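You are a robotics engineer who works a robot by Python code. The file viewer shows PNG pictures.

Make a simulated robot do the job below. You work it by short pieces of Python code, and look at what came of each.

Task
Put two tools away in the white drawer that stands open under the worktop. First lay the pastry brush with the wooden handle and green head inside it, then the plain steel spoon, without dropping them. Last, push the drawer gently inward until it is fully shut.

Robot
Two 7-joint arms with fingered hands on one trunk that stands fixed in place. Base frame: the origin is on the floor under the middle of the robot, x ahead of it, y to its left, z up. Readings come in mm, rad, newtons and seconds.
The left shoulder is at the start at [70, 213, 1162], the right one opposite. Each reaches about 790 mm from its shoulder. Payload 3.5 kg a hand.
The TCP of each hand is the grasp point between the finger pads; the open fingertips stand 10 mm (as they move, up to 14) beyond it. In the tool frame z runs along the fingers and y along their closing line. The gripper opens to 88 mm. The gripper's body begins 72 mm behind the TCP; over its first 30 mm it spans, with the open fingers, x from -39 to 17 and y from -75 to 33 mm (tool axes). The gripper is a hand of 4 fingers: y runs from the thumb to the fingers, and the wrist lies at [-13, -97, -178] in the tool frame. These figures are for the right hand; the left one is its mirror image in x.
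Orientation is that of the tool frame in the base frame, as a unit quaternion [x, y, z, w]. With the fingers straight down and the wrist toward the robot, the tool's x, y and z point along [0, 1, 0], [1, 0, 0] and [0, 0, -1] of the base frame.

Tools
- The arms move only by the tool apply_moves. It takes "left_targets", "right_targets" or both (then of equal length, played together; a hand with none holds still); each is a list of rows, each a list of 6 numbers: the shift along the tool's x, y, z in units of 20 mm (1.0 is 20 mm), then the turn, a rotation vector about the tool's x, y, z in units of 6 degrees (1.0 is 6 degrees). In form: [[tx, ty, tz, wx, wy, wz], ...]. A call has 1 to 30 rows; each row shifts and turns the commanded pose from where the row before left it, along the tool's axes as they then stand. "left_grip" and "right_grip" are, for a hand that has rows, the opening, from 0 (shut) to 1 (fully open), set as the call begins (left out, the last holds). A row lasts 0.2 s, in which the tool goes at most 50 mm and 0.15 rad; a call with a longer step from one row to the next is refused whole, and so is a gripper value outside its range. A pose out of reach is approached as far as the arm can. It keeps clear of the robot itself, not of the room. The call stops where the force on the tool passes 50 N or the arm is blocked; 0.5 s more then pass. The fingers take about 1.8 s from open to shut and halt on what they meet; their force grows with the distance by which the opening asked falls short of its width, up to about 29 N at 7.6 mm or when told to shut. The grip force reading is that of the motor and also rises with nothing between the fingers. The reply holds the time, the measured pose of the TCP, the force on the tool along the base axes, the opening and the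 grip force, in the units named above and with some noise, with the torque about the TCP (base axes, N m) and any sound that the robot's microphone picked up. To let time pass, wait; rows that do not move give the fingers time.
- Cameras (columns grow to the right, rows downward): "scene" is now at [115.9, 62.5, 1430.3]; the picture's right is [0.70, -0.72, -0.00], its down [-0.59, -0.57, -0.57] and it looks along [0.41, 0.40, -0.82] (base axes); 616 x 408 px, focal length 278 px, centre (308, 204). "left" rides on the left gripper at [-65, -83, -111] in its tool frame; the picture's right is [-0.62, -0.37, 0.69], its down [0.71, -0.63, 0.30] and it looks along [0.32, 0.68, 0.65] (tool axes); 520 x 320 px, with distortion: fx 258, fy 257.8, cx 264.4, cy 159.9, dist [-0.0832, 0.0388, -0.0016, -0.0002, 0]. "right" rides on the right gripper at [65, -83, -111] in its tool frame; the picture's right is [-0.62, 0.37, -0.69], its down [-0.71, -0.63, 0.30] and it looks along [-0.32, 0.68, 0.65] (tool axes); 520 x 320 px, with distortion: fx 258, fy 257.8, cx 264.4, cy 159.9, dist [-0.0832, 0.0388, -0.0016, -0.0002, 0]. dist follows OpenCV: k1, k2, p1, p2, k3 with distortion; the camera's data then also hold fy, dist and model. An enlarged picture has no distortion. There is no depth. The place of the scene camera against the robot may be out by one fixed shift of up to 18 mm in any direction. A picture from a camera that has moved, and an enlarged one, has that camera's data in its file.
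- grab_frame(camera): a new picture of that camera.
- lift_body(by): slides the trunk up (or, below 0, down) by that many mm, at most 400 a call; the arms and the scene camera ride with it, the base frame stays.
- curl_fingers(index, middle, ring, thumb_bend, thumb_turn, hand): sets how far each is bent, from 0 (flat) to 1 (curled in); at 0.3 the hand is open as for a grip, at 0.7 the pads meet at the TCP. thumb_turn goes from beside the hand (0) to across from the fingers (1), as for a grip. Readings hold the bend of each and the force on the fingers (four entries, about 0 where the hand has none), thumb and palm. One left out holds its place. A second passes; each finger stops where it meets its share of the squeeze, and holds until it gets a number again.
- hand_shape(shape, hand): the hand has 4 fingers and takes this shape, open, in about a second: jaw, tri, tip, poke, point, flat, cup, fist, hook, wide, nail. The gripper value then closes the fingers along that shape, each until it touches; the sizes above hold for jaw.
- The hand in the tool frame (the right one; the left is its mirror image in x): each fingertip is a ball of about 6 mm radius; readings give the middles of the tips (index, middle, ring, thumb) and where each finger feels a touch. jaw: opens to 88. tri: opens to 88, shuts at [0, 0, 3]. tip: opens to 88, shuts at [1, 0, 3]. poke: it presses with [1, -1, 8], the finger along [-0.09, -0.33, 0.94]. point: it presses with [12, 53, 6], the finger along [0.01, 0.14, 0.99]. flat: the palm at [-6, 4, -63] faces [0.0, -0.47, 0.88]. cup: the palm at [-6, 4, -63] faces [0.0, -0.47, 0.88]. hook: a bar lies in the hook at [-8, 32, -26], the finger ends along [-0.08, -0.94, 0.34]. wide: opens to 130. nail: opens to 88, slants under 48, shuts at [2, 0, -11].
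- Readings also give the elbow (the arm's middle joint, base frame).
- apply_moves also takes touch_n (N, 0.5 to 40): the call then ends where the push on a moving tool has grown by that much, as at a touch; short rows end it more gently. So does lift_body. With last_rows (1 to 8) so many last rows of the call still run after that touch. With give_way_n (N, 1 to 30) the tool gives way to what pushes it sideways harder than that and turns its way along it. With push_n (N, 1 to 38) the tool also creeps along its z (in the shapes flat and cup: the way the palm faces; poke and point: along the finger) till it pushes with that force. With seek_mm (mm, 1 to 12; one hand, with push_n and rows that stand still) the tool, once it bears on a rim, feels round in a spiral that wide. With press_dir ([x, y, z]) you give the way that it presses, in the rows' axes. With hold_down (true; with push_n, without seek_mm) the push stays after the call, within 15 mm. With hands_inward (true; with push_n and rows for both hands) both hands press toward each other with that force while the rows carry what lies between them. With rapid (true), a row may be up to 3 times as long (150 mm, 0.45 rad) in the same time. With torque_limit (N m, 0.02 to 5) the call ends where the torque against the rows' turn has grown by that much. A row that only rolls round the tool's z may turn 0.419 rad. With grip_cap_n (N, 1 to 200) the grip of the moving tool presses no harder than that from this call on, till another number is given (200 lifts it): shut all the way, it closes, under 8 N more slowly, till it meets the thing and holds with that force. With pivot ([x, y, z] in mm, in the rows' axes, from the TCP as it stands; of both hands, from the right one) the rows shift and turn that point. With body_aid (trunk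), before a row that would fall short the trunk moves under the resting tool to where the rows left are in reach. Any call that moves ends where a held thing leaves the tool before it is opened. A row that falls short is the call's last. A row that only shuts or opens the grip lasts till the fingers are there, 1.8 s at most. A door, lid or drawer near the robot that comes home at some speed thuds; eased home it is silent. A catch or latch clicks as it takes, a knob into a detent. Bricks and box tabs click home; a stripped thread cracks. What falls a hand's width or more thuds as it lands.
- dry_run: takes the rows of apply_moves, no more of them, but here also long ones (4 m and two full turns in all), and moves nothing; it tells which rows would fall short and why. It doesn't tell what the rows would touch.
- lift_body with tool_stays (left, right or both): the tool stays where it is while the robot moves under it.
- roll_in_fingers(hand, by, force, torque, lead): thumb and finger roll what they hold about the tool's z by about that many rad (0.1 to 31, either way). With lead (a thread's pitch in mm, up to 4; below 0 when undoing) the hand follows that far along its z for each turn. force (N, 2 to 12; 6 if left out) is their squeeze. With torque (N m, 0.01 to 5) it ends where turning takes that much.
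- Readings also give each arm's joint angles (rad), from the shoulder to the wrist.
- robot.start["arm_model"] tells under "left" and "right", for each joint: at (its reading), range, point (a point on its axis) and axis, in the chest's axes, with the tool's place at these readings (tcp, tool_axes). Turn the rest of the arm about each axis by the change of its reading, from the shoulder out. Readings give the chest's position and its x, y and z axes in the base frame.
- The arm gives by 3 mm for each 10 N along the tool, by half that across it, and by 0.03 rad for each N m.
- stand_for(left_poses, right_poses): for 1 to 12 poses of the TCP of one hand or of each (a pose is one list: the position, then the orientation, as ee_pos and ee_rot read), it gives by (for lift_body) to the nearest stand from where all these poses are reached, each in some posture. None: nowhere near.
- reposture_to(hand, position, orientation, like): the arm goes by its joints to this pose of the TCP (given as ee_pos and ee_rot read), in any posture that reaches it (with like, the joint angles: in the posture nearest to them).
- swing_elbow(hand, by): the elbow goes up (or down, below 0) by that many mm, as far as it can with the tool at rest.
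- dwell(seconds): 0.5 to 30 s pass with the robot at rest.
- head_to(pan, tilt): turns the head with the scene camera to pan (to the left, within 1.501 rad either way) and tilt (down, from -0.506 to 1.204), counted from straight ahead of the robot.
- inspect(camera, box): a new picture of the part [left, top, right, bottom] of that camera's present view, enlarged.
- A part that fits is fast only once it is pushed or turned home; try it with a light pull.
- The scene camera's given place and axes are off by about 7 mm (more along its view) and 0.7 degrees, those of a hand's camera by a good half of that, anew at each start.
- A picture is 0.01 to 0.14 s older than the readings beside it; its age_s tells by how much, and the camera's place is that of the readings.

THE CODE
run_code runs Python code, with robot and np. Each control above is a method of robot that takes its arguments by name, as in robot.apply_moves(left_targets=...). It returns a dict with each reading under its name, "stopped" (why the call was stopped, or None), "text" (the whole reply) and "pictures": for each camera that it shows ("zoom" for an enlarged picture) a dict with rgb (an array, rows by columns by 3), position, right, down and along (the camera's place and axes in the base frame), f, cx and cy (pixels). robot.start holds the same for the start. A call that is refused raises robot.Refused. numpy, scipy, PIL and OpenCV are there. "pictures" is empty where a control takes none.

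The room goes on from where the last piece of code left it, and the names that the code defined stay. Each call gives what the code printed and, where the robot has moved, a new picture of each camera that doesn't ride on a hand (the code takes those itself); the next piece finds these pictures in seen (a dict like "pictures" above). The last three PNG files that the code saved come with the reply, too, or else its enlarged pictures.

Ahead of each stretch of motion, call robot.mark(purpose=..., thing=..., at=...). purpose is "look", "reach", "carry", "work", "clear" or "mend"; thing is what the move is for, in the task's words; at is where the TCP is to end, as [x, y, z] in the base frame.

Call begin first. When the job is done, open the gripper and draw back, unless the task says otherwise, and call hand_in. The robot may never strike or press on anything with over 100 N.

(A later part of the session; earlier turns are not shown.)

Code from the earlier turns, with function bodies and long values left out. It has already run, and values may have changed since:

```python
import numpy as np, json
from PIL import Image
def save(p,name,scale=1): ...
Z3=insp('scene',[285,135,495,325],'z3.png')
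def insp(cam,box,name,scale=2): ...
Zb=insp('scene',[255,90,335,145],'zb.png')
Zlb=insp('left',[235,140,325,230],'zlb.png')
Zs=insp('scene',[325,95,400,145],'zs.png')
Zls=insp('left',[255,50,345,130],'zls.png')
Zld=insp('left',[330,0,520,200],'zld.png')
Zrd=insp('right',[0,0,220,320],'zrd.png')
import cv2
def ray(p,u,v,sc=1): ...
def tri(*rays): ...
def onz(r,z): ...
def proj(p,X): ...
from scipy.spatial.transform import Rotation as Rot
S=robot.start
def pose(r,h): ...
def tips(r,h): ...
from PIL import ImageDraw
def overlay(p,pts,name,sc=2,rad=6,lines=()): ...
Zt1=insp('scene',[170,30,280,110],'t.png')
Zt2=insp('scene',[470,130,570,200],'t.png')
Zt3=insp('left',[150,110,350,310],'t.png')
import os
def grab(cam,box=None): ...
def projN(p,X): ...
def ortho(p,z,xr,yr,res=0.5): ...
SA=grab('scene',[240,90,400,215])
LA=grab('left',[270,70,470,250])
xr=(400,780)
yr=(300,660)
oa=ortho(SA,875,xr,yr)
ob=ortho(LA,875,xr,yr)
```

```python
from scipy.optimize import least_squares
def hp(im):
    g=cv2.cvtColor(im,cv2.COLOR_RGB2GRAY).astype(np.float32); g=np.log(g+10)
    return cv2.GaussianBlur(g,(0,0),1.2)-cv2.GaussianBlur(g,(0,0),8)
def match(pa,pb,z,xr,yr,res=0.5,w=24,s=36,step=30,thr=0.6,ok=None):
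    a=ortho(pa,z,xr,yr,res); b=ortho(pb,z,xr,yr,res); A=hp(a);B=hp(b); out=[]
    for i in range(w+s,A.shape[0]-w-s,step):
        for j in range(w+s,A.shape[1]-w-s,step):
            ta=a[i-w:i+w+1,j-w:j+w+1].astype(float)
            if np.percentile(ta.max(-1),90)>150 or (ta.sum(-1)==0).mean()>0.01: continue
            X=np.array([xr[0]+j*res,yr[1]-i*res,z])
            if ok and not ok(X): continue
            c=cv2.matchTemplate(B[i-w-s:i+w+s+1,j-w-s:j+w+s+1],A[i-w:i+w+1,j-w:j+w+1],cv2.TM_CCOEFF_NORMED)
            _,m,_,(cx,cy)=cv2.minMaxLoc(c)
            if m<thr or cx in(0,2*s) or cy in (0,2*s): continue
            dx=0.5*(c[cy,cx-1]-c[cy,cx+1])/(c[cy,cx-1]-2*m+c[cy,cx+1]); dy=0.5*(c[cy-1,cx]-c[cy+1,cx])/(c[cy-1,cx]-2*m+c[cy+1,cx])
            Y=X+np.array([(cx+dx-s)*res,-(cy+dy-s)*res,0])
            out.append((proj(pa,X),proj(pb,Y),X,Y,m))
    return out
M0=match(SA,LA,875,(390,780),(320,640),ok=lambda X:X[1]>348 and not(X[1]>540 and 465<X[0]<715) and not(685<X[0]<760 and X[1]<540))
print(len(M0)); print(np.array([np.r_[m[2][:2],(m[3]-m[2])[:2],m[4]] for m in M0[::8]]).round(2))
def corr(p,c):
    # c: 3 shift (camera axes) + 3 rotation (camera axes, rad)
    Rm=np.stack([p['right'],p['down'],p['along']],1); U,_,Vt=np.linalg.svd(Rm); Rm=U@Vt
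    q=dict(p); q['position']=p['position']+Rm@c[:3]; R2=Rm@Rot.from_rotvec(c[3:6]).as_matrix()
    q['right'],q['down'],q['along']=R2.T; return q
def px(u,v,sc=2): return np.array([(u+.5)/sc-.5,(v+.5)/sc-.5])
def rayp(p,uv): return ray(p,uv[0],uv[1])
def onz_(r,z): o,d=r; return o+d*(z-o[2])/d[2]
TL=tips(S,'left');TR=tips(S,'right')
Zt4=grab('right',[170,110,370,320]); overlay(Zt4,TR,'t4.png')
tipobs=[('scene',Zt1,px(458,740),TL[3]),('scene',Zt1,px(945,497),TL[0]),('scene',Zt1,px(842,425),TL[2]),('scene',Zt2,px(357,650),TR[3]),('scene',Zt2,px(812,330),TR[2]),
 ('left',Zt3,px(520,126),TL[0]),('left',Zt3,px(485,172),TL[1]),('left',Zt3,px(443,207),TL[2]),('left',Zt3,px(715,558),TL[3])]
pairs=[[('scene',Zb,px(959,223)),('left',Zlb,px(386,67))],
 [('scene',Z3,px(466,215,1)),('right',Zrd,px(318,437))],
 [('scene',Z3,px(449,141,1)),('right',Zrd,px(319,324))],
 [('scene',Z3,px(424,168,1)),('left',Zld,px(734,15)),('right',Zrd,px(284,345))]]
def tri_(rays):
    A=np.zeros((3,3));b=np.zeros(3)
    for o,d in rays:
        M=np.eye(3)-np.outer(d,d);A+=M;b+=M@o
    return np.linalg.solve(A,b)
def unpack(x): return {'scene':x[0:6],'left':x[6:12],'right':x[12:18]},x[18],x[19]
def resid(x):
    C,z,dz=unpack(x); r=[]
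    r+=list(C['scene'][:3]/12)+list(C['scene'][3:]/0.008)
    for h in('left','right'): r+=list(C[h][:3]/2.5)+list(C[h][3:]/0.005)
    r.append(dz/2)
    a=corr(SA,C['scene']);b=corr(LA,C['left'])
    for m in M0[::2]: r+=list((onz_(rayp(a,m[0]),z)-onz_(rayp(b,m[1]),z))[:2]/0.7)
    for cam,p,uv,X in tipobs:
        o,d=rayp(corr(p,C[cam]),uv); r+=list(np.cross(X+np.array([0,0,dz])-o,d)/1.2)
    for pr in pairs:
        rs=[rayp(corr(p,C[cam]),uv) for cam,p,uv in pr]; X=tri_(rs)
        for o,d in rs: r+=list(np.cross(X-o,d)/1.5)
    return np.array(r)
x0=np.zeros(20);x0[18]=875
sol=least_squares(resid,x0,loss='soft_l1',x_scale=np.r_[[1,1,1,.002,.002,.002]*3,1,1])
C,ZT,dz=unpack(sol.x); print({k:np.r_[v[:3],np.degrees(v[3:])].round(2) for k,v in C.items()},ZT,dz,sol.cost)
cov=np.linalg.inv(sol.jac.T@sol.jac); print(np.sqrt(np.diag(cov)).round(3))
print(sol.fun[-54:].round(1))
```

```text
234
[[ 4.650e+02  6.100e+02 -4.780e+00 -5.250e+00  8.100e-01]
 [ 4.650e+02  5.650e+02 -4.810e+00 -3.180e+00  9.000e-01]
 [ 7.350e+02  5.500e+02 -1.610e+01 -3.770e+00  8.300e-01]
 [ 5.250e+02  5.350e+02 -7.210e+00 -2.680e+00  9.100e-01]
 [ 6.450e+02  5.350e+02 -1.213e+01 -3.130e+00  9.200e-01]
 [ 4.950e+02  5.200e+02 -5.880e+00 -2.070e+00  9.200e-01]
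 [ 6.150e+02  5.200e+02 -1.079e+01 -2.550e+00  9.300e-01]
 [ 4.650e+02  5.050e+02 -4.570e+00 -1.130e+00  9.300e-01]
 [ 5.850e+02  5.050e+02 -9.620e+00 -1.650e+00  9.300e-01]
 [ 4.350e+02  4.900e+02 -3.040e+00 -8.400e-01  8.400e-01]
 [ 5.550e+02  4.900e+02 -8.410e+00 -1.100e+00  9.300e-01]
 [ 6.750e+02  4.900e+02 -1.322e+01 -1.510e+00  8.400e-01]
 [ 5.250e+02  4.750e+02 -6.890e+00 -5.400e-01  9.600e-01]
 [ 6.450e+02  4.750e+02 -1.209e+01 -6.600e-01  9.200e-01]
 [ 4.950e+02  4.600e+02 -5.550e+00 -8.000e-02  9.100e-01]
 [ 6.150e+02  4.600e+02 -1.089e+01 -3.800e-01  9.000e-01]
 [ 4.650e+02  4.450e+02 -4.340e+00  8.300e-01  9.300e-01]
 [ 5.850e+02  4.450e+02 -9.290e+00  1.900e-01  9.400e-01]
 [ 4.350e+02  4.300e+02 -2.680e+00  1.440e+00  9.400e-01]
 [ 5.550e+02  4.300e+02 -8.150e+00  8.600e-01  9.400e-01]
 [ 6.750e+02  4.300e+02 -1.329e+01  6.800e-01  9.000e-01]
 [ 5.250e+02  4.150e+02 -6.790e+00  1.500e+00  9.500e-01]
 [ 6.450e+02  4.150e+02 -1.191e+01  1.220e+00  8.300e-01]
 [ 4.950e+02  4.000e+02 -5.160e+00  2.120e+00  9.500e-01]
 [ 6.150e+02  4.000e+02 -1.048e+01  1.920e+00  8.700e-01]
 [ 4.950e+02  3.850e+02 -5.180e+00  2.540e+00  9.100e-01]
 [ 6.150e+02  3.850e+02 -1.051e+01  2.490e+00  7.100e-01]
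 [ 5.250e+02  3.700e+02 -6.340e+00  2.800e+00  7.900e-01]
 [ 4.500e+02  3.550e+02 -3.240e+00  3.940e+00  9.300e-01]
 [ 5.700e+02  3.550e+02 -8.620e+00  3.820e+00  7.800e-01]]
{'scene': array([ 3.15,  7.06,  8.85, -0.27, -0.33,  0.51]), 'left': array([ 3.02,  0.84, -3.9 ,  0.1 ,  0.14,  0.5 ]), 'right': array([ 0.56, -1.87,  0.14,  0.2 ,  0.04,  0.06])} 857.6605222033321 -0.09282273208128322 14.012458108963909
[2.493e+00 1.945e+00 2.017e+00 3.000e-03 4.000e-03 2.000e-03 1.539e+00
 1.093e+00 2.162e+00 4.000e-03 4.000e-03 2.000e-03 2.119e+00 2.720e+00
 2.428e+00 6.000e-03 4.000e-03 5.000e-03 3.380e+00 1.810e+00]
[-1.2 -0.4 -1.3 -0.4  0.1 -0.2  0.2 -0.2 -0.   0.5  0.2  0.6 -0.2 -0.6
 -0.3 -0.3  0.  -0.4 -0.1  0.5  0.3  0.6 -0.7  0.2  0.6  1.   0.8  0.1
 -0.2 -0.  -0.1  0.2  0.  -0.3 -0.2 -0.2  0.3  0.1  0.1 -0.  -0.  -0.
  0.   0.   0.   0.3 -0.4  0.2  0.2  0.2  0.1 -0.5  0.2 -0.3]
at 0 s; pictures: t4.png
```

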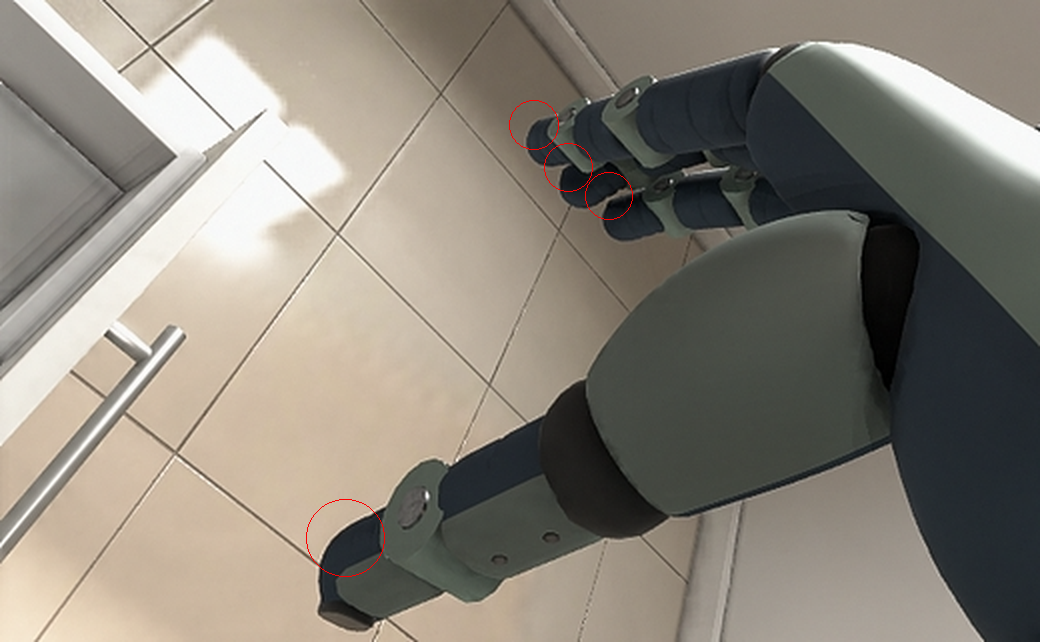

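```python
tipobs+= [('right',Zt4,px(549,142),TR[0]),('right',Zt4,px(583,185),TR[1]),('right',Zt4,px(627,217),TR[2]),('right',Zt4,px(355,586),TR[3])]
sol=least_squares(resid,sol.x,loss='soft_l1',x_scale=np.r_[[1,1,1,.002,.002,.002]*3,1,1])
C,ZT,dz=unpack(sol.x); print({k:np.r_[v[:3],np.degrees(v[3:])].round(2) for k,v in C.items()},ZT,dz,sol.cost)
np.set_printoptions(suppress=True,linewidth=160)
def rS(p,u,v,sc=2): return ray(corr(p,C['scene']),u,v,sc)
def rL(p,u,v,sc=2): return ray(corr(p,C['left']),u,v,sc)
def rR(p,u,v,sc=2): return ray(corr(p,C['right']),u,v,sc)
print('hole',tri(rS(Zb,959,223),rL(Zlb,386,67)))
print('ferr a',tri(rS(Zb,388,473),rL(Zlb,501,433)))
print('ferr b',tri(rS(Zb,490,552),rL(Zlb,580,365)))
print('bris a',tri(rS(Zb,162,596),rL(Zlb,572,600)))
print('bris b',tri(rS(Zb,262,700),rL(Zlb,662,535)))
print('sp end',tri(rS(Zs,1050,700),rL(Zls,722,65)))
print('sp neck',tri(rS(Zs,478,340),rL(Zls,412,415)))
print('sp tip',tri(rS(Zs,205,215),rL(Zls,285,590)))
print('dr front far corner',tri(rS(Z3,497,119,1),rR(Zrd,377,296)))
print('handle far end',tri(rS(Z3,466,215,1),rR(Zrd,318,437)))
print('inner bottom far front',tri(rS(Z3,424,168,1),rL(Zld,734,15),rR(Zrd,284,345)))
print('inner top far front',tri(rS(Z3,449,141,1),rR(Zrd,319,324)))
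Zd1=insp('scene',[290,195,410,320],'zd1.png'); Zd2=insp('scene',[400,175,490,300],'zd2.png'); Zd3=insp('scene',[340,130,440,200],'zd3.png')
```

```text
{'scene': array([ 3.62,  6.44,  7.89, -0.22, -0.38,  0.49]), 'left': array([ 1.97,  0.19, -4.79,  0.04,  0.09,  0.5 ]), 'right': array([-2.02, -4.22,  4.64,  0.13,  0.08, -0.05])} 858.9209843529701 1.5638441982814941 16.858607533238338
hole (array([682. , 567.2, 866.7]), [0.3, 0.3])
ferr a (array([542.8, 596.8, 866.9]), [0.2, 0.2])
ferr b (array([540.5, 564.8, 865.9]), [0.8, 0.8])
bris a (array([487.3, 602.9, 866.5]), [0.1, 0.1])
bris b (array([487.4, 574.4, 857.3]), [0.4, 0.4])
sp end (array([718.2, 319.9, 860.5]), [0.6, 0.6])
sp neck (array([709.3, 444.7, 875.7]), [0.2, 0.2])
sp tip (array([705.4, 507.3, 873.9]), [0.7, 0.7])
dr front far corner (array([742.3,  55.6, 827.1]), [7.6, 7.6])
handle far end (array([647. ,   9.8, 762.3]), [1.1, 1.1])
inner bottom far front (array([699.5,  80.5, 732. ]), [0.7, 0.4, 0.6])
inner top far front (array([699. ,  76.4, 801.6]), [0.5, 0.5])
zd1.png (408, 616, 3) {'position': array([ 115.9,   62.5, 1430.3]), 'f': 907.3, 'cx': 170.9, 'cy': 29.4}
zd2.png (408, 616, 3) {'position': array([ 115.9,   62.5, 1430.3]), 'f': 907.3, 'cx': -139.2, 'cy': 94.7}
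zd3.png (408, 616, 3) {'position': array([ 115.9,   62.5, 1430.3]), 'f': 1620.1, 'cx': -169.9, 'cy': 431.3}
at 0 s; pictures: zd1.png, zd2.png, zd3.png
```

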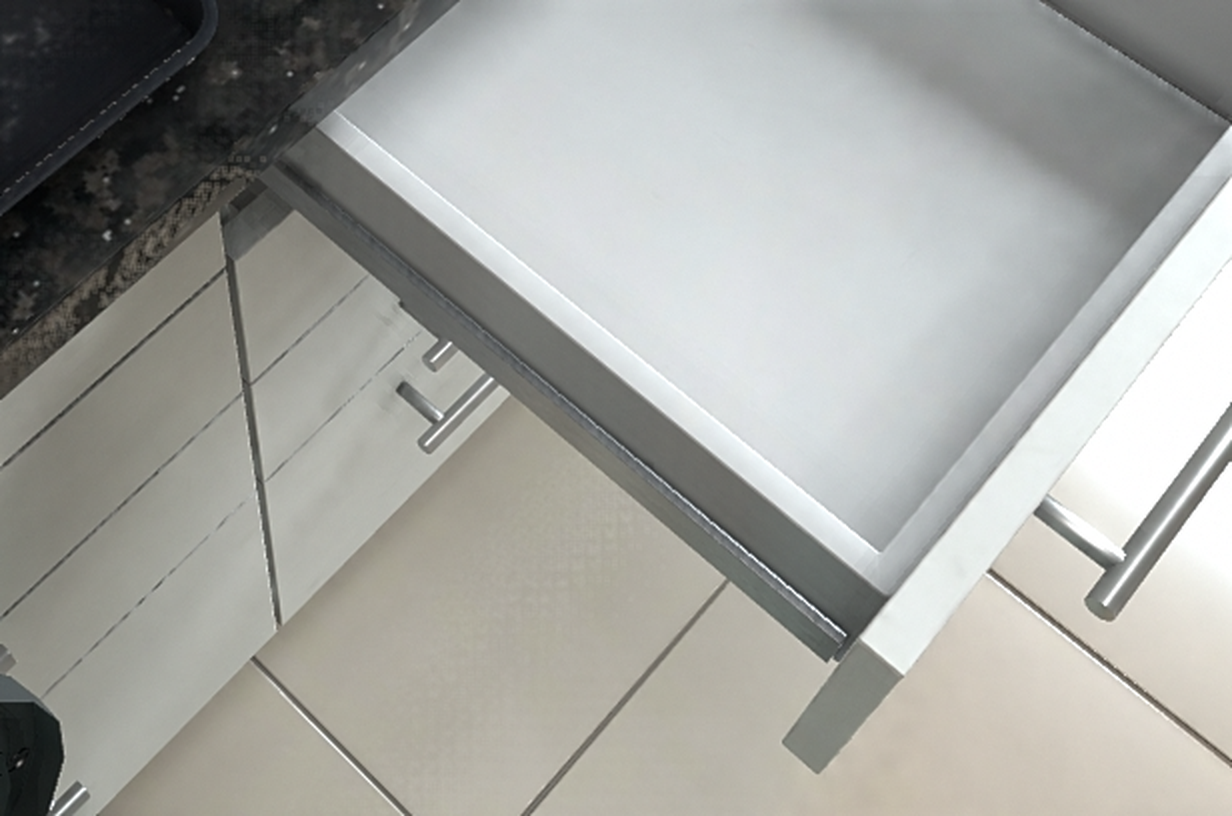

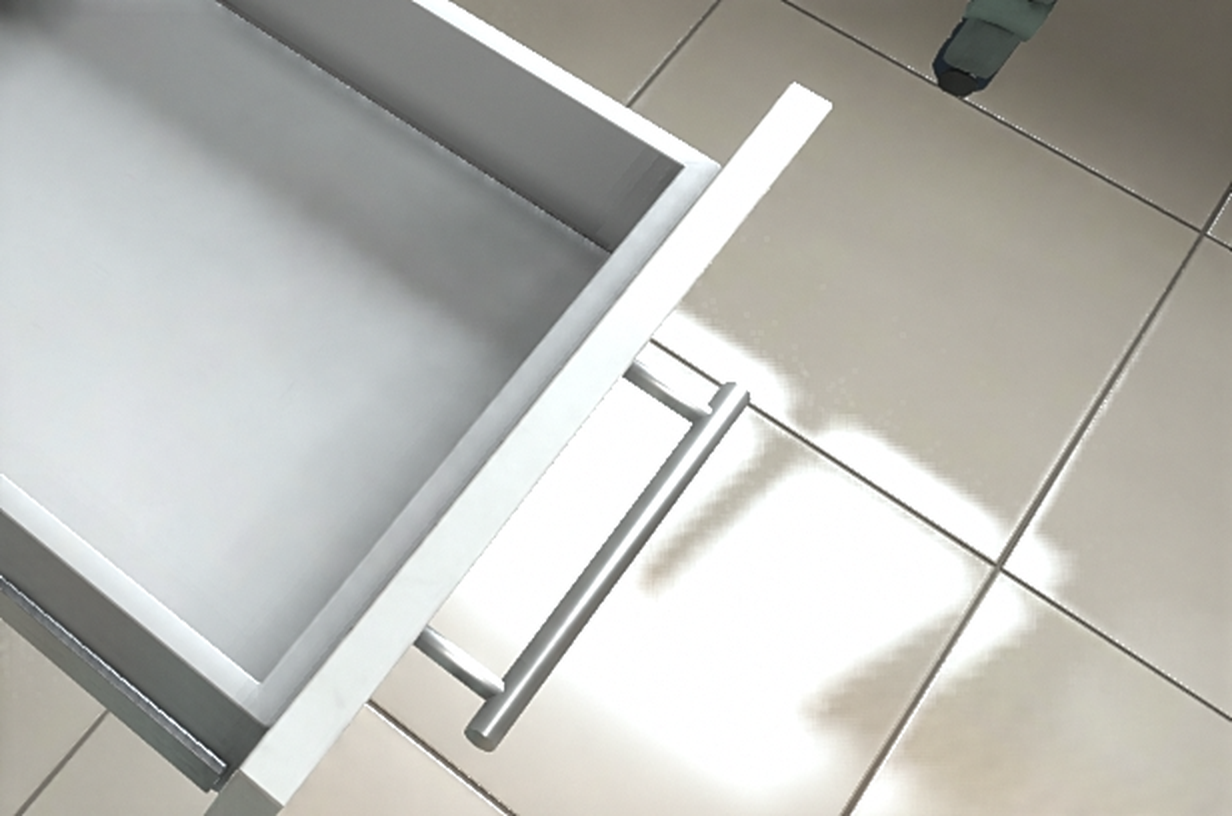

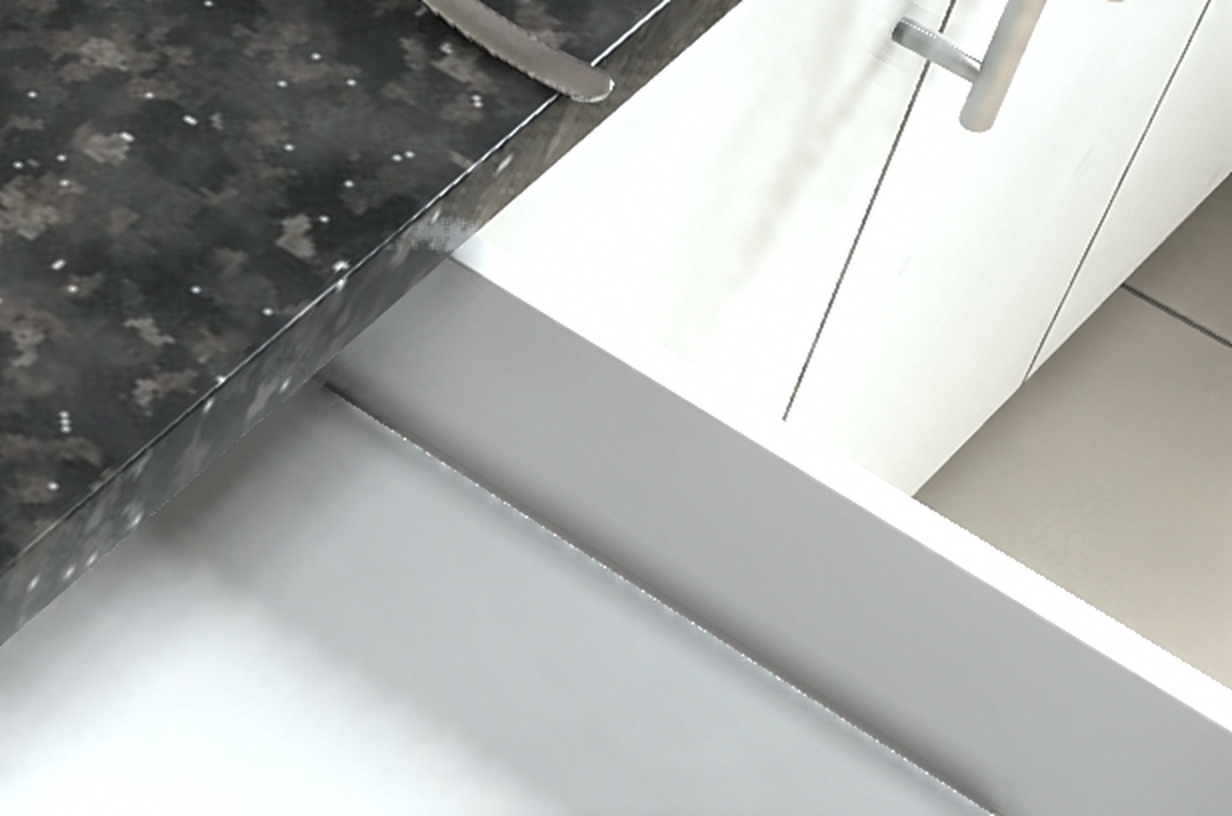

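```python
def ony(r,y): o,d=r; return (o+d*(y-o[1])/d[1]).round(1)
def onx(r,x): o,d=r; return (o+d*(x-o[0])/d[0]).round(1)
print('front top far outer corner',tri(rS(Zd2,832,104),rR(Zt4,286,125)),tri(rS(Zd2,795,83),rR(Zt4,267,109)))
print('handle post far',tri(rS(Zd2,737,392),rR(Zt4,177,331)))
print('inner top',tri(rS(Zd2,684,165),rR(Zt4,177,154)))
for z in (800,805): print(z,'inner top near front',onz(rS(Zd1,881,552),z),'inner top near back',onz(rS(Zd1,336,110),z),'far',onz(rS(Zd2,684,165),z),onz(rS(Zd3,452,256),z))
for z in (815,820,825): print(z,'panel',onz(rS(Zd1,862,640),z),onz(rS(Zd1,905,675),z),onz(rS(Zd2,795,83),z),onz(rS(Zd2,832,104),z))
print('panel bottom',ony(rS(Zd1,820,773),45),onx(rS(Zd1,820,773),335))
print('handle near',onz(rS(Zd2,480,738),762),onz(rS(Zd2,737,392),762))
print('counter edge',onz(rS(Zd3,665,0),ZT),onz(rS(Zd3,0,575),ZT),onz(rL(Zld,430,243),ZT),onz(rL(Zld,885,556),ZT))
print('counter edge bottom',ony(rS(Zd3,452,256),330))
print('floor line',onz(rS(Zd3,330,385),732),onz(rS(Zd3,995,815),732),onz(rL(Zld,492,283),732),onz(rL(Zld,1039,90),732))
Zp=insp('scene',[220,50,340,145],'zp.png')
oa=ortho(corr(SA,C['scene']),ZT+7,(420,780),(300,680)); ob=ortho(corr(LA,C['left']),ZT+7,(420,780),(300,680))
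Image.fromarray(np.hstack([oa,ob])).save('o.png')
```

```text
front top far outer corner (array([744.1,  49.3, 826.9]), [1.6, 1.6]) (array([736.3,  64.1, 834.9]), [0.7, 0.7])
handle post far (array([646.4,   9.7, 763.8]), [0.4, 0.4])
inner top (array([700. ,  77.5, 801.6]), [0.1, 0.1])
800 inner top near front [397.5  78.1 800. ] inner top near back [398.2 342.6 800. ] far [701.6  77.4 800. ] [702.2 341.2 800. ]
805 inner top near front [395.2  77.9 805. ] inner top near back [395.9 340.4 805. ] far [696.9  77.3 805. ] [697.5 338.9 805. ]
815 panel [361.6  65.1 815. ] [361.8  48.5 815. ] [757.8  63.6 815. ] [757.8  47.6 815. ]
820 panel [359.6  65.1 820. ] [359.8  48.5 820. ] [752.5  63.6 820. ] [752.5  47.7 820. ]
825 panel [357.6  65.  825. ] [357.8  48.6 825. ] [747.2  63.6 825. ] [747.2  47.8 825. ]
panel bottom [442.   45.  437.9] [335.   49.7 762. ]
handle near [452.2  10.3 762. ] [648.1   9.2 762. ]
counter edge [757.6 328.9 858.9] [497.4 328.8 858.9] [651.2 329.  858.9] [346.1 330.3 858.9]
counter edge bottom [679.  330.  824.6]
floor line [701. 367. 732.] [699.  151.3 732. ] [698.4 310.  732. ] [505.8  82.4 732. ]
zp.png (408, 616, 3) {'position': array([ 115.9,   62.5, 1430.3]), 'f': 1193.8, 'cx': 428.3, 'cy': 661.4}
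at 0 s; pictures: zp.png, o.png
```

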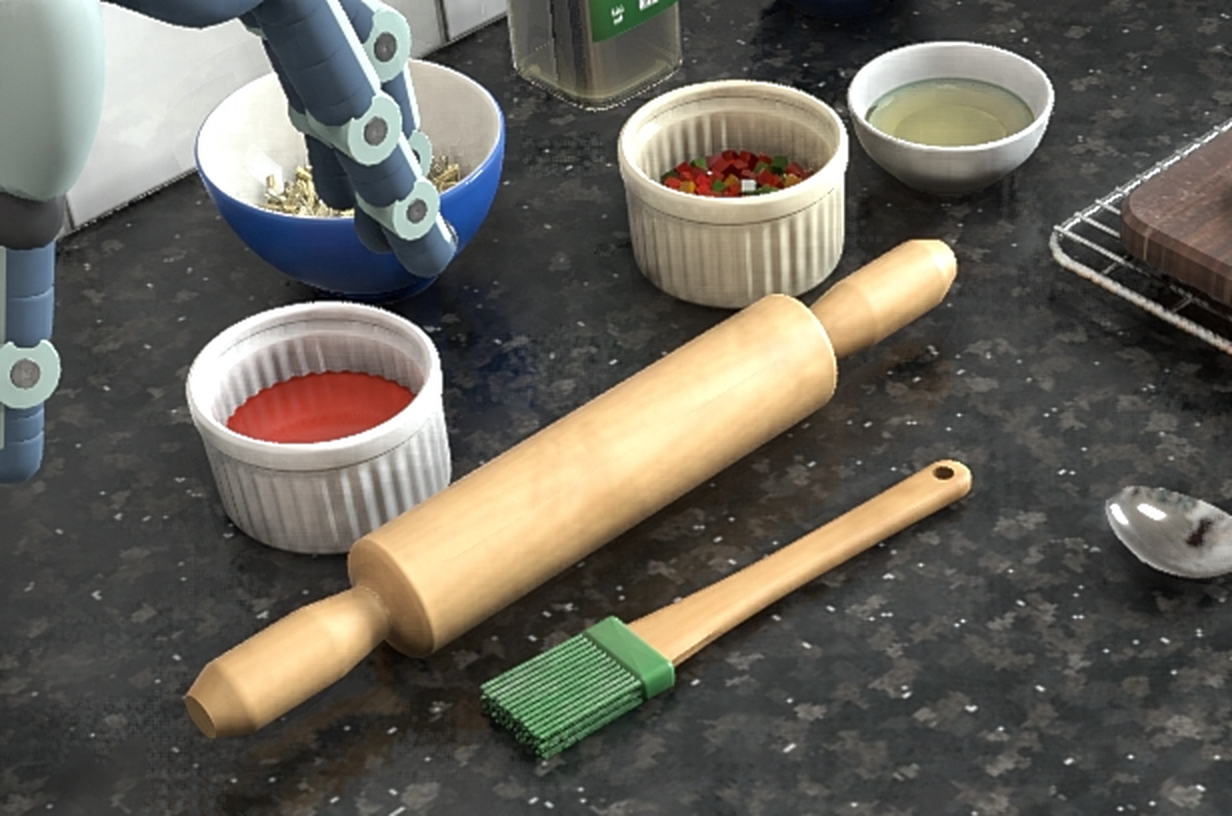

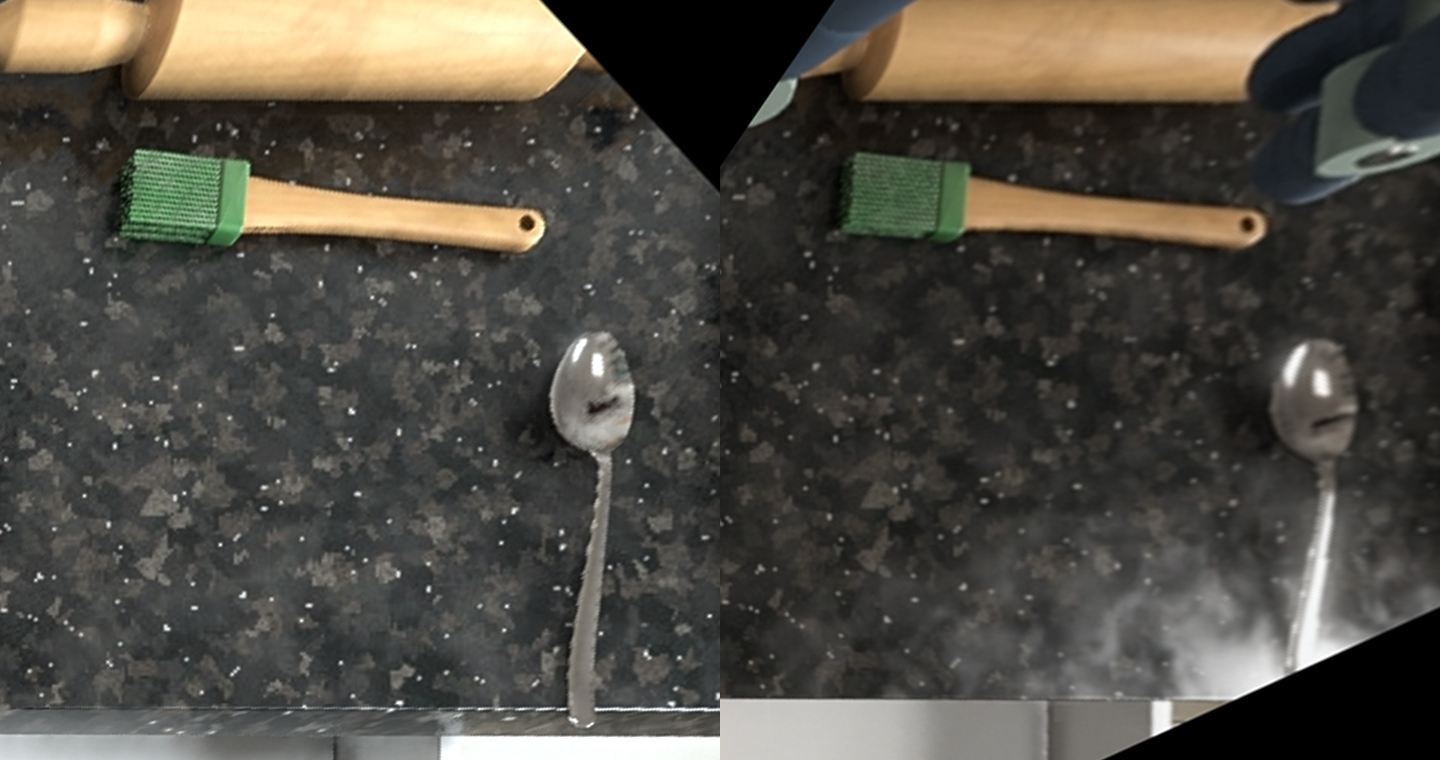

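```python
# rolling pin: tangent planes
def tang(r,ycz):
    o,d=r; n=np.array([0,-d[2],d[1]]);n/=np.linalg.norm(n); return (np.array([0,ycz[0],ycz[1]])-o)@n
up=rS(Zp,570,415); lo=rS(Zp,630,525)
lol=rL(Zlb,390,425); upl=rL(Zlb,245,455)
f=lambda v:[abs(tang(r,(v[0],v[1])))-v[2] for r in(up,lo,lol,upl)]+[0.5*(v[1]-v[2]-ZT)]
s_=least_squares(f,[645,884,25]); print('pin y,z,r',s_.x,s_.fun)
def Rtool(yaw_deg,tx=0,ty=0):
    a=np.radians(yaw_deg); y=np.array([np.cos(a),np.sin(a),0]); z=np.array([0,0,-1.]); x=np.cross(y,z)
    return np.stack([x,y,z],1)@Rot.from_rotvec(np.radians([tx,ty,0])).as_matrix()
def P7(p,R): return [float(v) for v in list(p)+list(Rot.from_matrix(R).as_quat())]
PA=P7((572,578,868),Rtool(84.4)); PB=P7((530,260,742),Rtool(90)); PC=P7((711.5,418,872),Rtool(4)); PD=P7((550,190,747),Rtool(90))
for nm,ps in(('A',[PA]),('B',[PB]),('C',[PC]),('D',[PD]),('all',[PA,PB,PC,PD])):
    print(nm,robot.stand_for(left_poses=ps)['text'])
```

```text
pin y,z,r [646.26432396 880.77938733  21.58995313] [-0.16355756 -0.38053777  0.32679944  0.15018344  0.13422492]
A by: -100.0
B by: -100.0
C by: None
D by: 0.0
all by: None
at 0 s; pictures: scene
```

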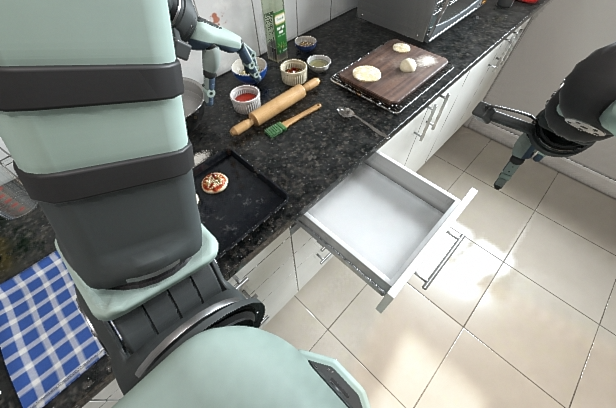

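```python
AM=S['arm_model']
def fk(h,q,chest=None,cax=None):
    m=AM[h]; T=np.eye(4); pts=[]
    for i in range(7):
        p=np.array(m['point'][i]); a=np.array(m['axis'][i]); a=a/np.linalg.norm(a)
        pts.append(T[:3,:3]@p+T[:3,3])
        Rm=Rot.from_rotvec(a*(q[i]-m['at'][i])).as_matrix(); Ti=np.eye(4); Ti[:3,:3]=Rm; Ti[:3,3]=p-Rm@p; T=T@Ti
    tcp=T[:3,:3]@np.array(m['tcp'])+T[:3,3]; Rt=T[:3,:3]@np.array(m['tool_axes']).T
    ch=np.array(S['chest position']) if chest is None else np.array(chest); A=np.array(S['chest axes']).T if cax is None else np.array(cax).T
    return ch+A@tcp, A@Rt, np.array([ch+A@p for p in pts])
print(fk('left',S['left_joint angles']))
def ik(h,p,R,by,q0,w=0.0,qref=None,margin=0.03):
    ch=np.array(S['chest position'])+[0,0,by]; rg=np.array(AM[h]['range']); qref=np.array(q0) if qref is None else qref
    def f(q):
        t,Rt,_=fk(h,q,ch); return np.r_[t-p,200*Rot.from_matrix(Rt@R.T).as_rotvec(),(w+1e-3)*(q-qref)]
    s=least_squares(f,np.clip(q0,rg[:,0]+margin+1e-4,rg[:,1]-margin-1e-4),bounds=(rg[:,0]+margin,rg[:,1]-margin),max_nfev=80)
    return s.x,np.linalg.norm(s.fun[:6]),fk(h,s.x,ch)[2]
q0=np.array(S['left_joint angles'])
for by in(-60,-100,-140):
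  for tx,ty in((0,0),(-5,0),(-8,0),(-12,0),(0,10),(0,15),(0,20),(-5,10),(-5,15)):
    R=Rtool(4,tx,ty); q,e,pts=ik('left',np.array([711.5,418,872]),R,by,q0)
    print(by,tx,ty,'z',R[:,2].round(2),'err %.1f'%e,q.round(2),pts[3].round(0),'d %.0f'%np.linalg.norm(pts[5]-pts[1]))
```

```text
(array([ 332.51366984,  450.73304   , 1140.55741956]), array([[-0.00053892,  1.00001091,  0.00260127],
       [ 1.00000368,  0.00055297,  0.00033737],
       [ 0.00033502,  0.00260193, -1.00001484]]), array([[  70.7013    ,  145.8007    , 1160.52462   ],
       [  70.70155995,  213.30084   , 1160.53012   ],
       [  97.32044195,  213.04746915, 1244.96238769],
       [ 164.22977739,  240.88682018, 1440.54188625],
       [ 174.27838341,  446.48946403, 1353.44404998],
       [ 235.17650373,  463.22694627, 1318.1372583 ],
       [ 268.38482306,  463.26139665, 1274.36717137]]))
-60 0 0 z [ 0.  0. -1.] err 0.0 [ 1.62  0.4  -0.22  0.25 -0.47 -0.66  0.15] [ 341.  334. 1086.] d 585
-60 -5 0 z [ 0.09  0.01 -1.  ] err 0.0 [ 1.75  0.31 -0.57  0.55 -0.61 -0.29  0.33] [ 347.  317. 1125.] d 571
-60 -8 0 z [ 0.14  0.01 -0.99] err 0.0 [ 1.79  0.27 -0.58  0.69 -0.59 -0.16  0.29] [ 349.  307. 1138.] d 564
-60 -12 0 z [ 0.21  0.01 -0.98] err 0.0 [ 1.83  0.24 -0.59  0.82 -0.55 -0.03  0.23] [ 350.  300. 1149.] d 555
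-60 0 10 z [-0.01  0.17 -0.98] err 0.0 [ 1.68  0.24 -0.76  0.41 -0.63 -0.4   0.46] [ 353.  302. 1112.] d 577
-60 0 15 z [-0.02  0.26 -0.97] err 0.0 [ 1.72  0.14 -0.82  0.55 -0.56 -0.35  0.42] [ 359.  277. 1123.] d 573
-60 0 20 z [-0.02  0.34 -0.94] err 0.0 [ 1.73  0.07 -0.84  0.65 -0.47 -0.33  0.36] [ 363.  256. 1128.] d 570
-60 -5 10 z [ 0.07  0.18 -0.98] err 0.0 [ 1.75  0.12 -0.86  0.7  -0.6  -0.14  0.45] [ 360.  271. 1133.] d 563
-60 -5 15 z [ 0.07  0.26 -0.96] err 0.0 [ 1.76  0.06 -0.86  0.78 -0.52 -0.14  0.39] [ 362.  252. 1138.] d 560
-100 0 0 z [ 0.  0. -1.] err 0.0 [ 1.72  0.39 -0.29  0.29 -0.52 -0.69  0.2 ] [ 341.  334. 1072.] d 583
-100 -5 0 z [ 0.09  0.01 -1.  ] err 0.0 [ 1.8   0.29 -0.69  0.53 -0.72 -0.3   0.45] [ 346.  316. 1102.] d 569
-100 -8 0 z [ 0.14  0.01 -0.99] err 0.0 [ 1.85  0.24 -0.71  0.69 -0.69 -0.17  0.39] [ 348.  302. 1117.] d 561
-100 -12 0 z [ 0.21  0.01 -0.98] err 0.0 [ 1.89  0.2  -0.71  0.83 -0.64 -0.04  0.33] [ 348.  291. 1129.] d 551
-100 0 10 z [-0.01  0.17 -0.98] err 0.0 [ 1.8   0.23 -0.68  0.5  -0.59 -0.47  0.36] [ 352.  297. 1102.] d 574
-100 0 15 z [-0.02  0.26 -0.97] err 0.0 [ 1.82  0.15 -0.73  0.62 -0.52 -0.43  0.31] [ 356.  275. 1112.] d 571
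-100 0 20 z [-0.02  0.34 -0.94] err 0.0 [ 1.82  0.07 -0.8   0.68 -0.48 -0.39  0.3 ] [ 359.  255. 1114.] d 568
-100 -5 10 z [ 0.07  0.18 -0.98] err 0.0 [ 1.85  0.13 -0.79  0.74 -0.59 -0.22  0.36] [ 355.  272. 1122.] d 560
-100 -5 15 z [ 0.07  0.26 -0.96] err 0.0 [ 1.86  0.06 -0.82  0.81 -0.52 -0.21  0.32] [ 357.  253. 1125.] d 557
-140 0 0 z [ 0.  0. -1.] err 0.0 [ 1.78  0.4  -0.25  0.28 -0.51 -0.78  0.17] [ 340.  334. 1050.] d 583
-140 -5 0 z [ 0.09  0.01 -1.  ] err 0.0 [ 1.88  0.31 -0.65  0.52 -0.73 -0.4   0.43] [ 341.  319. 1082.] d 569
-140 -8 0 z [ 0.14  0.01 -0.99] err 0.0 [ 1.93  0.25 -0.7   0.68 -0.71 -0.25  0.39] [ 342.  304. 1098.] d 560
-140 -12 0 z [ 0.21  0.01 -0.98] err 0.0 [ 1.96  0.2  -0.74  0.83 -0.69 -0.1   0.35] [ 343.  291. 1109.] d 549
-140 0 10 z [-0.01  0.17 -0.98] err 0.0 [ 1.84  0.26 -0.7   0.41 -0.67 -0.56  0.42] [ 347.  306. 1073.] d 575
-140 0 15 z [-0.02  0.26 -0.97] err 0.0 [ 1.86  0.16 -0.83  0.52 -0.66 -0.48  0.43] [ 352.  282. 1083.] d 571
-140 0 20 z [-0.02  0.34 -0.94] err 0.0 [ 1.87  0.08 -0.88  0.63 -0.59 -0.44  0.38] [ 355.  259. 1089.] d 568
-140 -5 10 z [ 0.07  0.18 -0.98] err 0.0 [ 1.92  0.14 -0.8   0.72 -0.63 -0.3   0.37] [ 349.  274. 1102.] d 560
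-140 -5 15 z [ 0.07  0.26 -0.96] err 0.0 [ 1.92  0.06 -0.87  0.78 -0.6  -0.26  0.37] [ 353.  254. 1103.] d 556
at 0 s; pictures: none, as the robot has not moved
```

```python
for tx,ty in((0,8),(0,12),(0,15),(-3,8),(-3,10),(-5,0),(-5,8),(-5,10),(-8,8)):
    PC=P7((711.5,418,872),Rtool(4,tx,ty)); PC2=P7((711.5,418,920),Rtool(4,tx,ty)); PD=P7((550,190,747),Rtool(90,tx,ty))
    print(tx,ty,robot.stand_for(left_poses=[PC,PC2])['text'],robot.stand_for(left_poses=[PA,PB,PC,PC2,PD])['text'])
def Rpush(pitch=0,yaw=0,roll=0):
    R=np.stack([[0,0,1.],[1,0,0],[0,1,0]],1)
    return Rot.from_euler('z',yaw,degrees=True).as_matrix()@Rot.from_euler('x',-pitch,degrees=True).as_matrix()@R@Rot.from_euler('z',roll,degrees=True).as_matrix()
qr=np.array(S['right_joint angles'])
for pitch,yaw,roll in((0,0,0),(15,0,0),(15,-15,0),(20,-15,0),(30,-15,0),(20,-25,0)):
    R=Rpush(pitch,yaw,roll)
    print(pitch,yaw,roll,robot.stand_for(right_poses=[P7((395,y,770),R) for y in(-30,40,200,345)])['text'])
    q=qr
    for y in(-30,40,200,345):
        q,e,pts=ik('right',np.array([395,y,770.]),R,-100,q); print('   ',y,'err %.1f'%e,q.round(2),pts[3].round(0),pts[5].round(0),'d %.0f'%np.linalg.norm(pts[5]-pts[1]))
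```

```text
0 8 by: None by: None
0 12 by: None by: None
0 15 by: None by: None
-3 8 by: None by: None
-3 10 by: None by: None
-5 0 by: None by: None
-5 8 by: None by: None
-5 10 by: -100.0 by: -100.0
-8 8 by: -100.0 by: None
0 0 0 by: -300.0
    -30 err 0.0 [ 0.93  0.85  1.01  1.9  -0.9  -0.09 -0.69] [ 232. -418.  921.] [ 298. -208.  757.] d 379
    40 err 0.0 [ 0.74  0.71  1.3   1.88 -0.73  0.02 -0.82] [ 228. -383.  876.] [ 298. -138.  757.] d 386
    200 err 0.0 [ 0.5   0.22  1.64  1.61 -0.5   0.14 -1.06] [ 213. -250.  803.] [298.  22. 757.] d 446
    345 err 0.0 [ 0.54 -0.3   1.59  1.01 -0.53  0.08 -0.99] [211. -98. 825.] [298. 167. 757.] d 536
15 0 0 by: -200.0
    -30 err 0.0 [ 1.22  0.87  0.78  2.07 -0.8   0.18 -0.79] [ 258. -424.  971.] [ 298. -205.  804.] d 343
    40 err 0.0 [ 1.05  0.71  1.03  2.04 -0.71  0.33 -0.87] [ 271. -387.  928.] [ 298. -135.  804.] d 352
    200 err 0.0 [ 0.7   0.26  1.49  1.76 -0.47  0.5  -1.06] [ 258. -260.  836.] [298.  25. 804.] d 417
    345 err 0.0 [ 0.68 -0.24  1.52  1.2  -0.43  0.47 -1.02] [ 246. -113.  843.] [298. 170. 804.] d 514
15 -15 0 by: -200.0
    -30 err 0.0 [ 0.97  0.82  0.92  2.16 -1.06  0.42 -1.06] [ 241. -412.  922.] [ 256. -174.  804.] d 319
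    40 err 0.0 [ 0.69  0.65  1.29  2.1  -0.93  0.52 -1.23] [ 225. -369.  861.] [ 256. -104.  804.] d 335
    200 err 0.0 [ 0.45  0.11  1.58  1.73 -0.82  0.59 -1.46] [ 200. -216.  794.] [256.  56. 804.] d 415
    345 err 4.6 [ 0.62 -0.37  1.39  1.11 -0.77  0.65 -1.11] [221. -79. 843.] [259. 196. 805.] d 517
20 -15 0 by: -200.0
    -30 err 0.0 [ 1.01  0.83  0.93  2.21 -1.01  0.52 -1.1 ] [ 244. -415.  930.] [ 257. -171.  819.] d 308
    40 err 0.0 [ 0.74  0.65  1.27  2.14 -0.92  0.64 -1.27] [ 235. -368.  869.] [ 257. -101.  819.] d 325
    200 err 0.0 [ 0.47  0.1   1.58  1.76 -0.83  0.71 -1.53] [ 206. -212.  797.] [257.  59. 819.] d 409
    345 err 4.1 [ 0.7  -0.37  1.35  1.15 -0.71  0.8  -1.06] [237. -79. 855.] [259. 200. 820.] d 513
30 -15 0 by: None
    -30 err 0.0 [ 1.22  0.76  0.76  2.29 -1.02  0.76 -1.12] [ 277. -402.  963.] [ 260. -160.  848.] d 289
    40 err 0.0 [ 0.96  0.59  1.09  2.21 -0.97  0.9  -1.29] [ 276. -355.  901.] [260. -90. 848.] d 310
    200 err 0.0 [ 0.67  0.06  1.44  1.79 -0.9   1.   -1.52] [ 251. -203.  826.] [260.  70. 848.] d 401
    345 err 5.5 [ 0.86 -0.37  1.34  1.23 -0.45  1.04 -0.87] [268. -79. 884.] [263. 209. 849.] d 509
20 -25 0 by: None
    -30 err 0.0 [1.49 0.16 0.69 2.23 1.3  1.9  1.76] [ 362. -243. 1014.] [ 235. -144.  819.] d 300
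    40 err 0.0 [1.41 0.07 0.89 2.13 1.26 1.79 1.56] [ 360. -210.  995.] [235. -74. 819.] d 323
    200 err 0.0 [ 1.44 -0.27  0.85  1.77  0.12  1.53  0.56] [ 345. -114. 1006.] [235.  86. 819.] d 417
    345 err 28.4 [ 0.72 -0.37  1.3   1.18 -0.81  0.91 -1.05] [240. -79. 857.] [252. 196. 824.] d 506
at 0 s; pictures: scene
```

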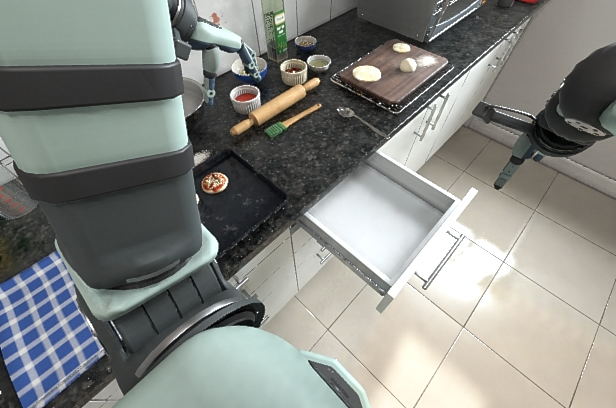

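```python
def okat(by,left=None,right=None):
    sh=lambda L:[[p[0],p[1],p[2]-by]+p[3:] for p in L]
    kw={}
    if left: kw['left_poses']=sh(left)
    if right: kw['right_poses']=sh(right)
    return robot.stand_for(**kw)['text'].replace('by: ','')
for by in(-100,-130,-160,-190):
    print('by',by,'A',okat(by,[PA]),'B',okat(by,[PB]),
      'C',[okat(by,[P7((711.5,418,872),Rtool(4,tx,ty))]) for tx,ty in((-5,10),(-7,10),(-5,13))],
      'Cup',[okat(by,[P7((711.5,418,915),Rtool(4,tx,ty))]) for tx,ty in((-5,10),(-7,10),(-5,13))],
      'D',okat(by,[P7((540,190,747),Rtool(90,-6,10))]))
    print('     push',[(pt,yw,okat(by,None,[P7((395,y,770),Rpush(pt,yw)) for y in(-30,345)])) for pt,yw in((0,0),(10,0),(15,0),(15,10),(10,15),(20,20))])
```

```text
by -100 A 0.0 B 0.0 C ['0.0', '0.0', '0.0'] Cup ['0.0', '0.0', '0.0'] D None
     push [(0, 0, '-200.0'), (10, 0, '-100.0'), (15, 0, '-100.0'), (15, 10, '-100.0'), (10, 15, '-200.0'), (20, 20, '-200.0')]
by -130 A 0.0 B 0.0 C ['0.0', '0.0', '0.0'] Cup ['None', '0.0', '0.0'] D 100.0
     push [(0, 0, '-100.0'), (10, 0, '-100.0'), (15, 0, '-100.0'), (15, 10, '-100.0'), (10, 15, '-100.0'), (20, 20, '-100.0')]
by -160 A 0.0 B 0.0 C ['0.0', '0.0', '0.0'] Cup ['100.0', '0.0', '100.0'] D None
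     push [(0, 0, '-100.0'), (10, 0, '-100.0'), (15, 0, '-100.0'), (15, 10, '-100.0'), (10, 15, '-100.0'), (20, 20, '-100.0')]
by -190 A 0.0 B 100.0 C ['100.0', '0.0', '100.0'] Cup ['100.0', '100.0', '100.0'] D -300.0
     push [(0, 0, '-100.0'), (10, 0, '0.0'), (15, 0, '0.0'), (15, 10, '-100.0'), (10, 15, '-100.0'), (20, 20, '-100.0')]
at 0 s; pictures: scene
```

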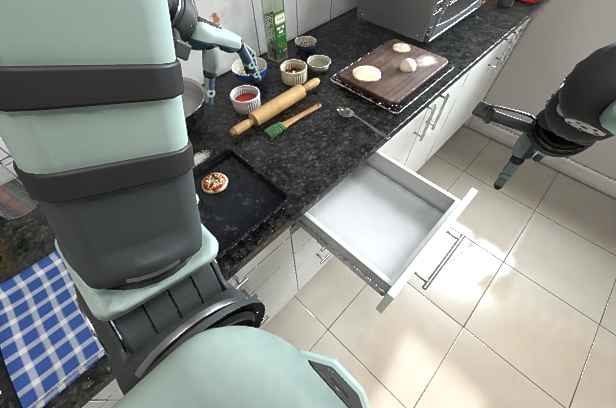

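```python
from scipy.interpolate import CubicSpline, PchipInterpolator
from scipy.spatial.transform import Slerp
def rows_from(p0,R0,poses):
    rows=[];p=np.array(p0,float);R=R0
    for q,Q in poses:
        t=R.T@(np.array(q,float)-p)/20; w=Rot.from_matrix(R.T@Q).as_rotvec()/np.radians(6)
        rows.append([float(v) for v in np.r_[t,w]]); p=np.array(q,float);R=Q
    return rows
def ease(n,a=0.25,b=0.3):
    t=(np.arange(400)+.5)/400
    v=np.minimum(1,np.minimum(np.sin(np.minimum(t/a,1)*np.pi/2) if a>0 else 1,np.sin(np.minimum((1-t)/b,1)*np.pi/2) if b>0 else 1))+0.03
    s=np.r_[0,np.cumsum(v)];s/=s[-1]
    return np.interp(np.arange(1,n+1)/n,np.linspace(0,1,401),s)
def path(pts,R0,R1,n,rs=(0,1),a=0.25,b=0.3):
    # smooth B-spline-like (Bezier) through control points, even in arc length, eased; the turn happens over the share rs of the way
    from scipy.special import comb
    P=np.array(pts,float);k=len(P)-1;u=np.linspace(0,1,500)
    B=np.stack([comb(k,i)*u**i*(1-u)**(k-i) for i in range(k+1)],1)@P
    L=np.r_[0,np.cumsum(np.linalg.norm(np.diff(B,axis=0),axis=1))];L/=L[-1]
    sl=Slerp([0,1],Rot.from_matrix([R0,R1])); out=[]
    for s in ease(n,a,b):
        out.append((np.array([np.interp(s,L,B[:,i]) for i in range(3)]),sl(np.clip((s-rs[0])/(rs[1]-rs[0]),0,1)).as_matrix()))
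    return out
def stepmax(rows):
    r=np.array(rows); return (np.linalg.norm(r[:,:3],axis=1).max()*20).round(1),(np.linalg.norm(r[:,3:],axis=1).max()*np.radians(6)).round(3)
pL,RL=pose(S,'left');pR,RR=pose(S,'right')
up=np.array([0,0,100.])
seq=[(np.array([572,578,930.])+up,Rtool(84.4)),(np.array([572,578,868.])+up,Rtool(84.4)),(np.array([540,260,900.])+up,Rtool(90)),(np.array([540,260,742.])+up,Rtool(90)),(np.array([540,260,900.])+up,Rtool(90)),
 (np.array([711.5,418,920.])+up,Rtool(4,-6,10)),(np.array([711.5,418,872.])+up,Rtool(4,-6,10)),(np.array([560,200,900.])+up,Rtool(90,-6,10)),(np.array([540,190,747.])+up,Rtool(90,-6,10))]
print(robot.dry_run(left_targets=rows_from(pL,RL,seq))['text'])
rseq=[(np.array([395,-40,775.])+up,Rpush(12))]*len(seq)
print(robot.dry_run(left_targets=rows_from(pL,RL,seq),right_targets=rows_from(pR,RR,rseq))['text'])
for u_ in(100,130,160,190):
  print(u_,robot.dry_run(right_targets=rows_from(pR,RR,[(np.array([395,y,775.+u_]),Rpush(12)) for y in(-40,100,200,260,300,345)]))['text'])
```

```text
left hand would fall short: row 3, 4, 5, 6, 8, 9 (row 3: the arm would meet the robot's body; short by 78.0 mm and 0.035 rad; the last pose is in reach with the trunk moved by 50.0 mm; with body_aid the robot looks for a place from which the rows are in reach)
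left fingertips at the last pose, as now bent (base frame): [[543.0, 238.0, 850.0], [529.0, 239.0, 851.0], [516.0, 239.0, 857.0], [537.0, 140.0, 841.0]]
left hand would fall short: row 3, 8, 9 (row 3: the arm would meet the robot's body; short by 78.0 mm and 0.035 rad; the last pose is in reach with the trunk moved by 50.0 mm; with body_aid the robot looks for a place from which the rows are in reach)
left fingertips at the last pose, as now bent (base frame): [[543.0, 238.0, 850.0], [529.0, 239.0, 851.0], [516.0, 239.0, 857.0], [537.0, 140.0, 841.0]]
right fingertips at the last pose, as now bent (base frame): [[444.0, -38.0, 881.0], [445.0, -40.0, 867.0], [445.0, -46.0, 854.0], [345.0, -40.0, 876.0]]
100 every row is in reach
right fingertips at the last pose, as now bent (base frame): [[443.0, 347.0, 880.0], [444.0, 345.0, 866.0], [445.0, 339.0, 853.0], [344.0, 345.0, 875.0]]
130 every row is in reach
right fingertips at the last pose, as now bent (base frame): [[443.0, 347.0, 910.0], [444.0, 345.0, 896.0], [444.0, 339.0, 883.0], [344.0, 345.0, 905.0]]
160 every row is in reach
right fingertips at the last pose, as now bent (base frame): [[443.0, 347.0, 940.0], [444.0, 345.0, 926.0], [444.0, 339.0, 913.0], [344.0, 345.0, 935.0]]
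190 every row is in reach
right fingertips at the last pose, as now bent (base frame): [[443.0, 347.0, 970.0], [444.0, 345.0, 956.0], [444.0, 340.0, 943.0], [344.0, 345.0, 965.0]]
at 0 s; pictures: scene
```

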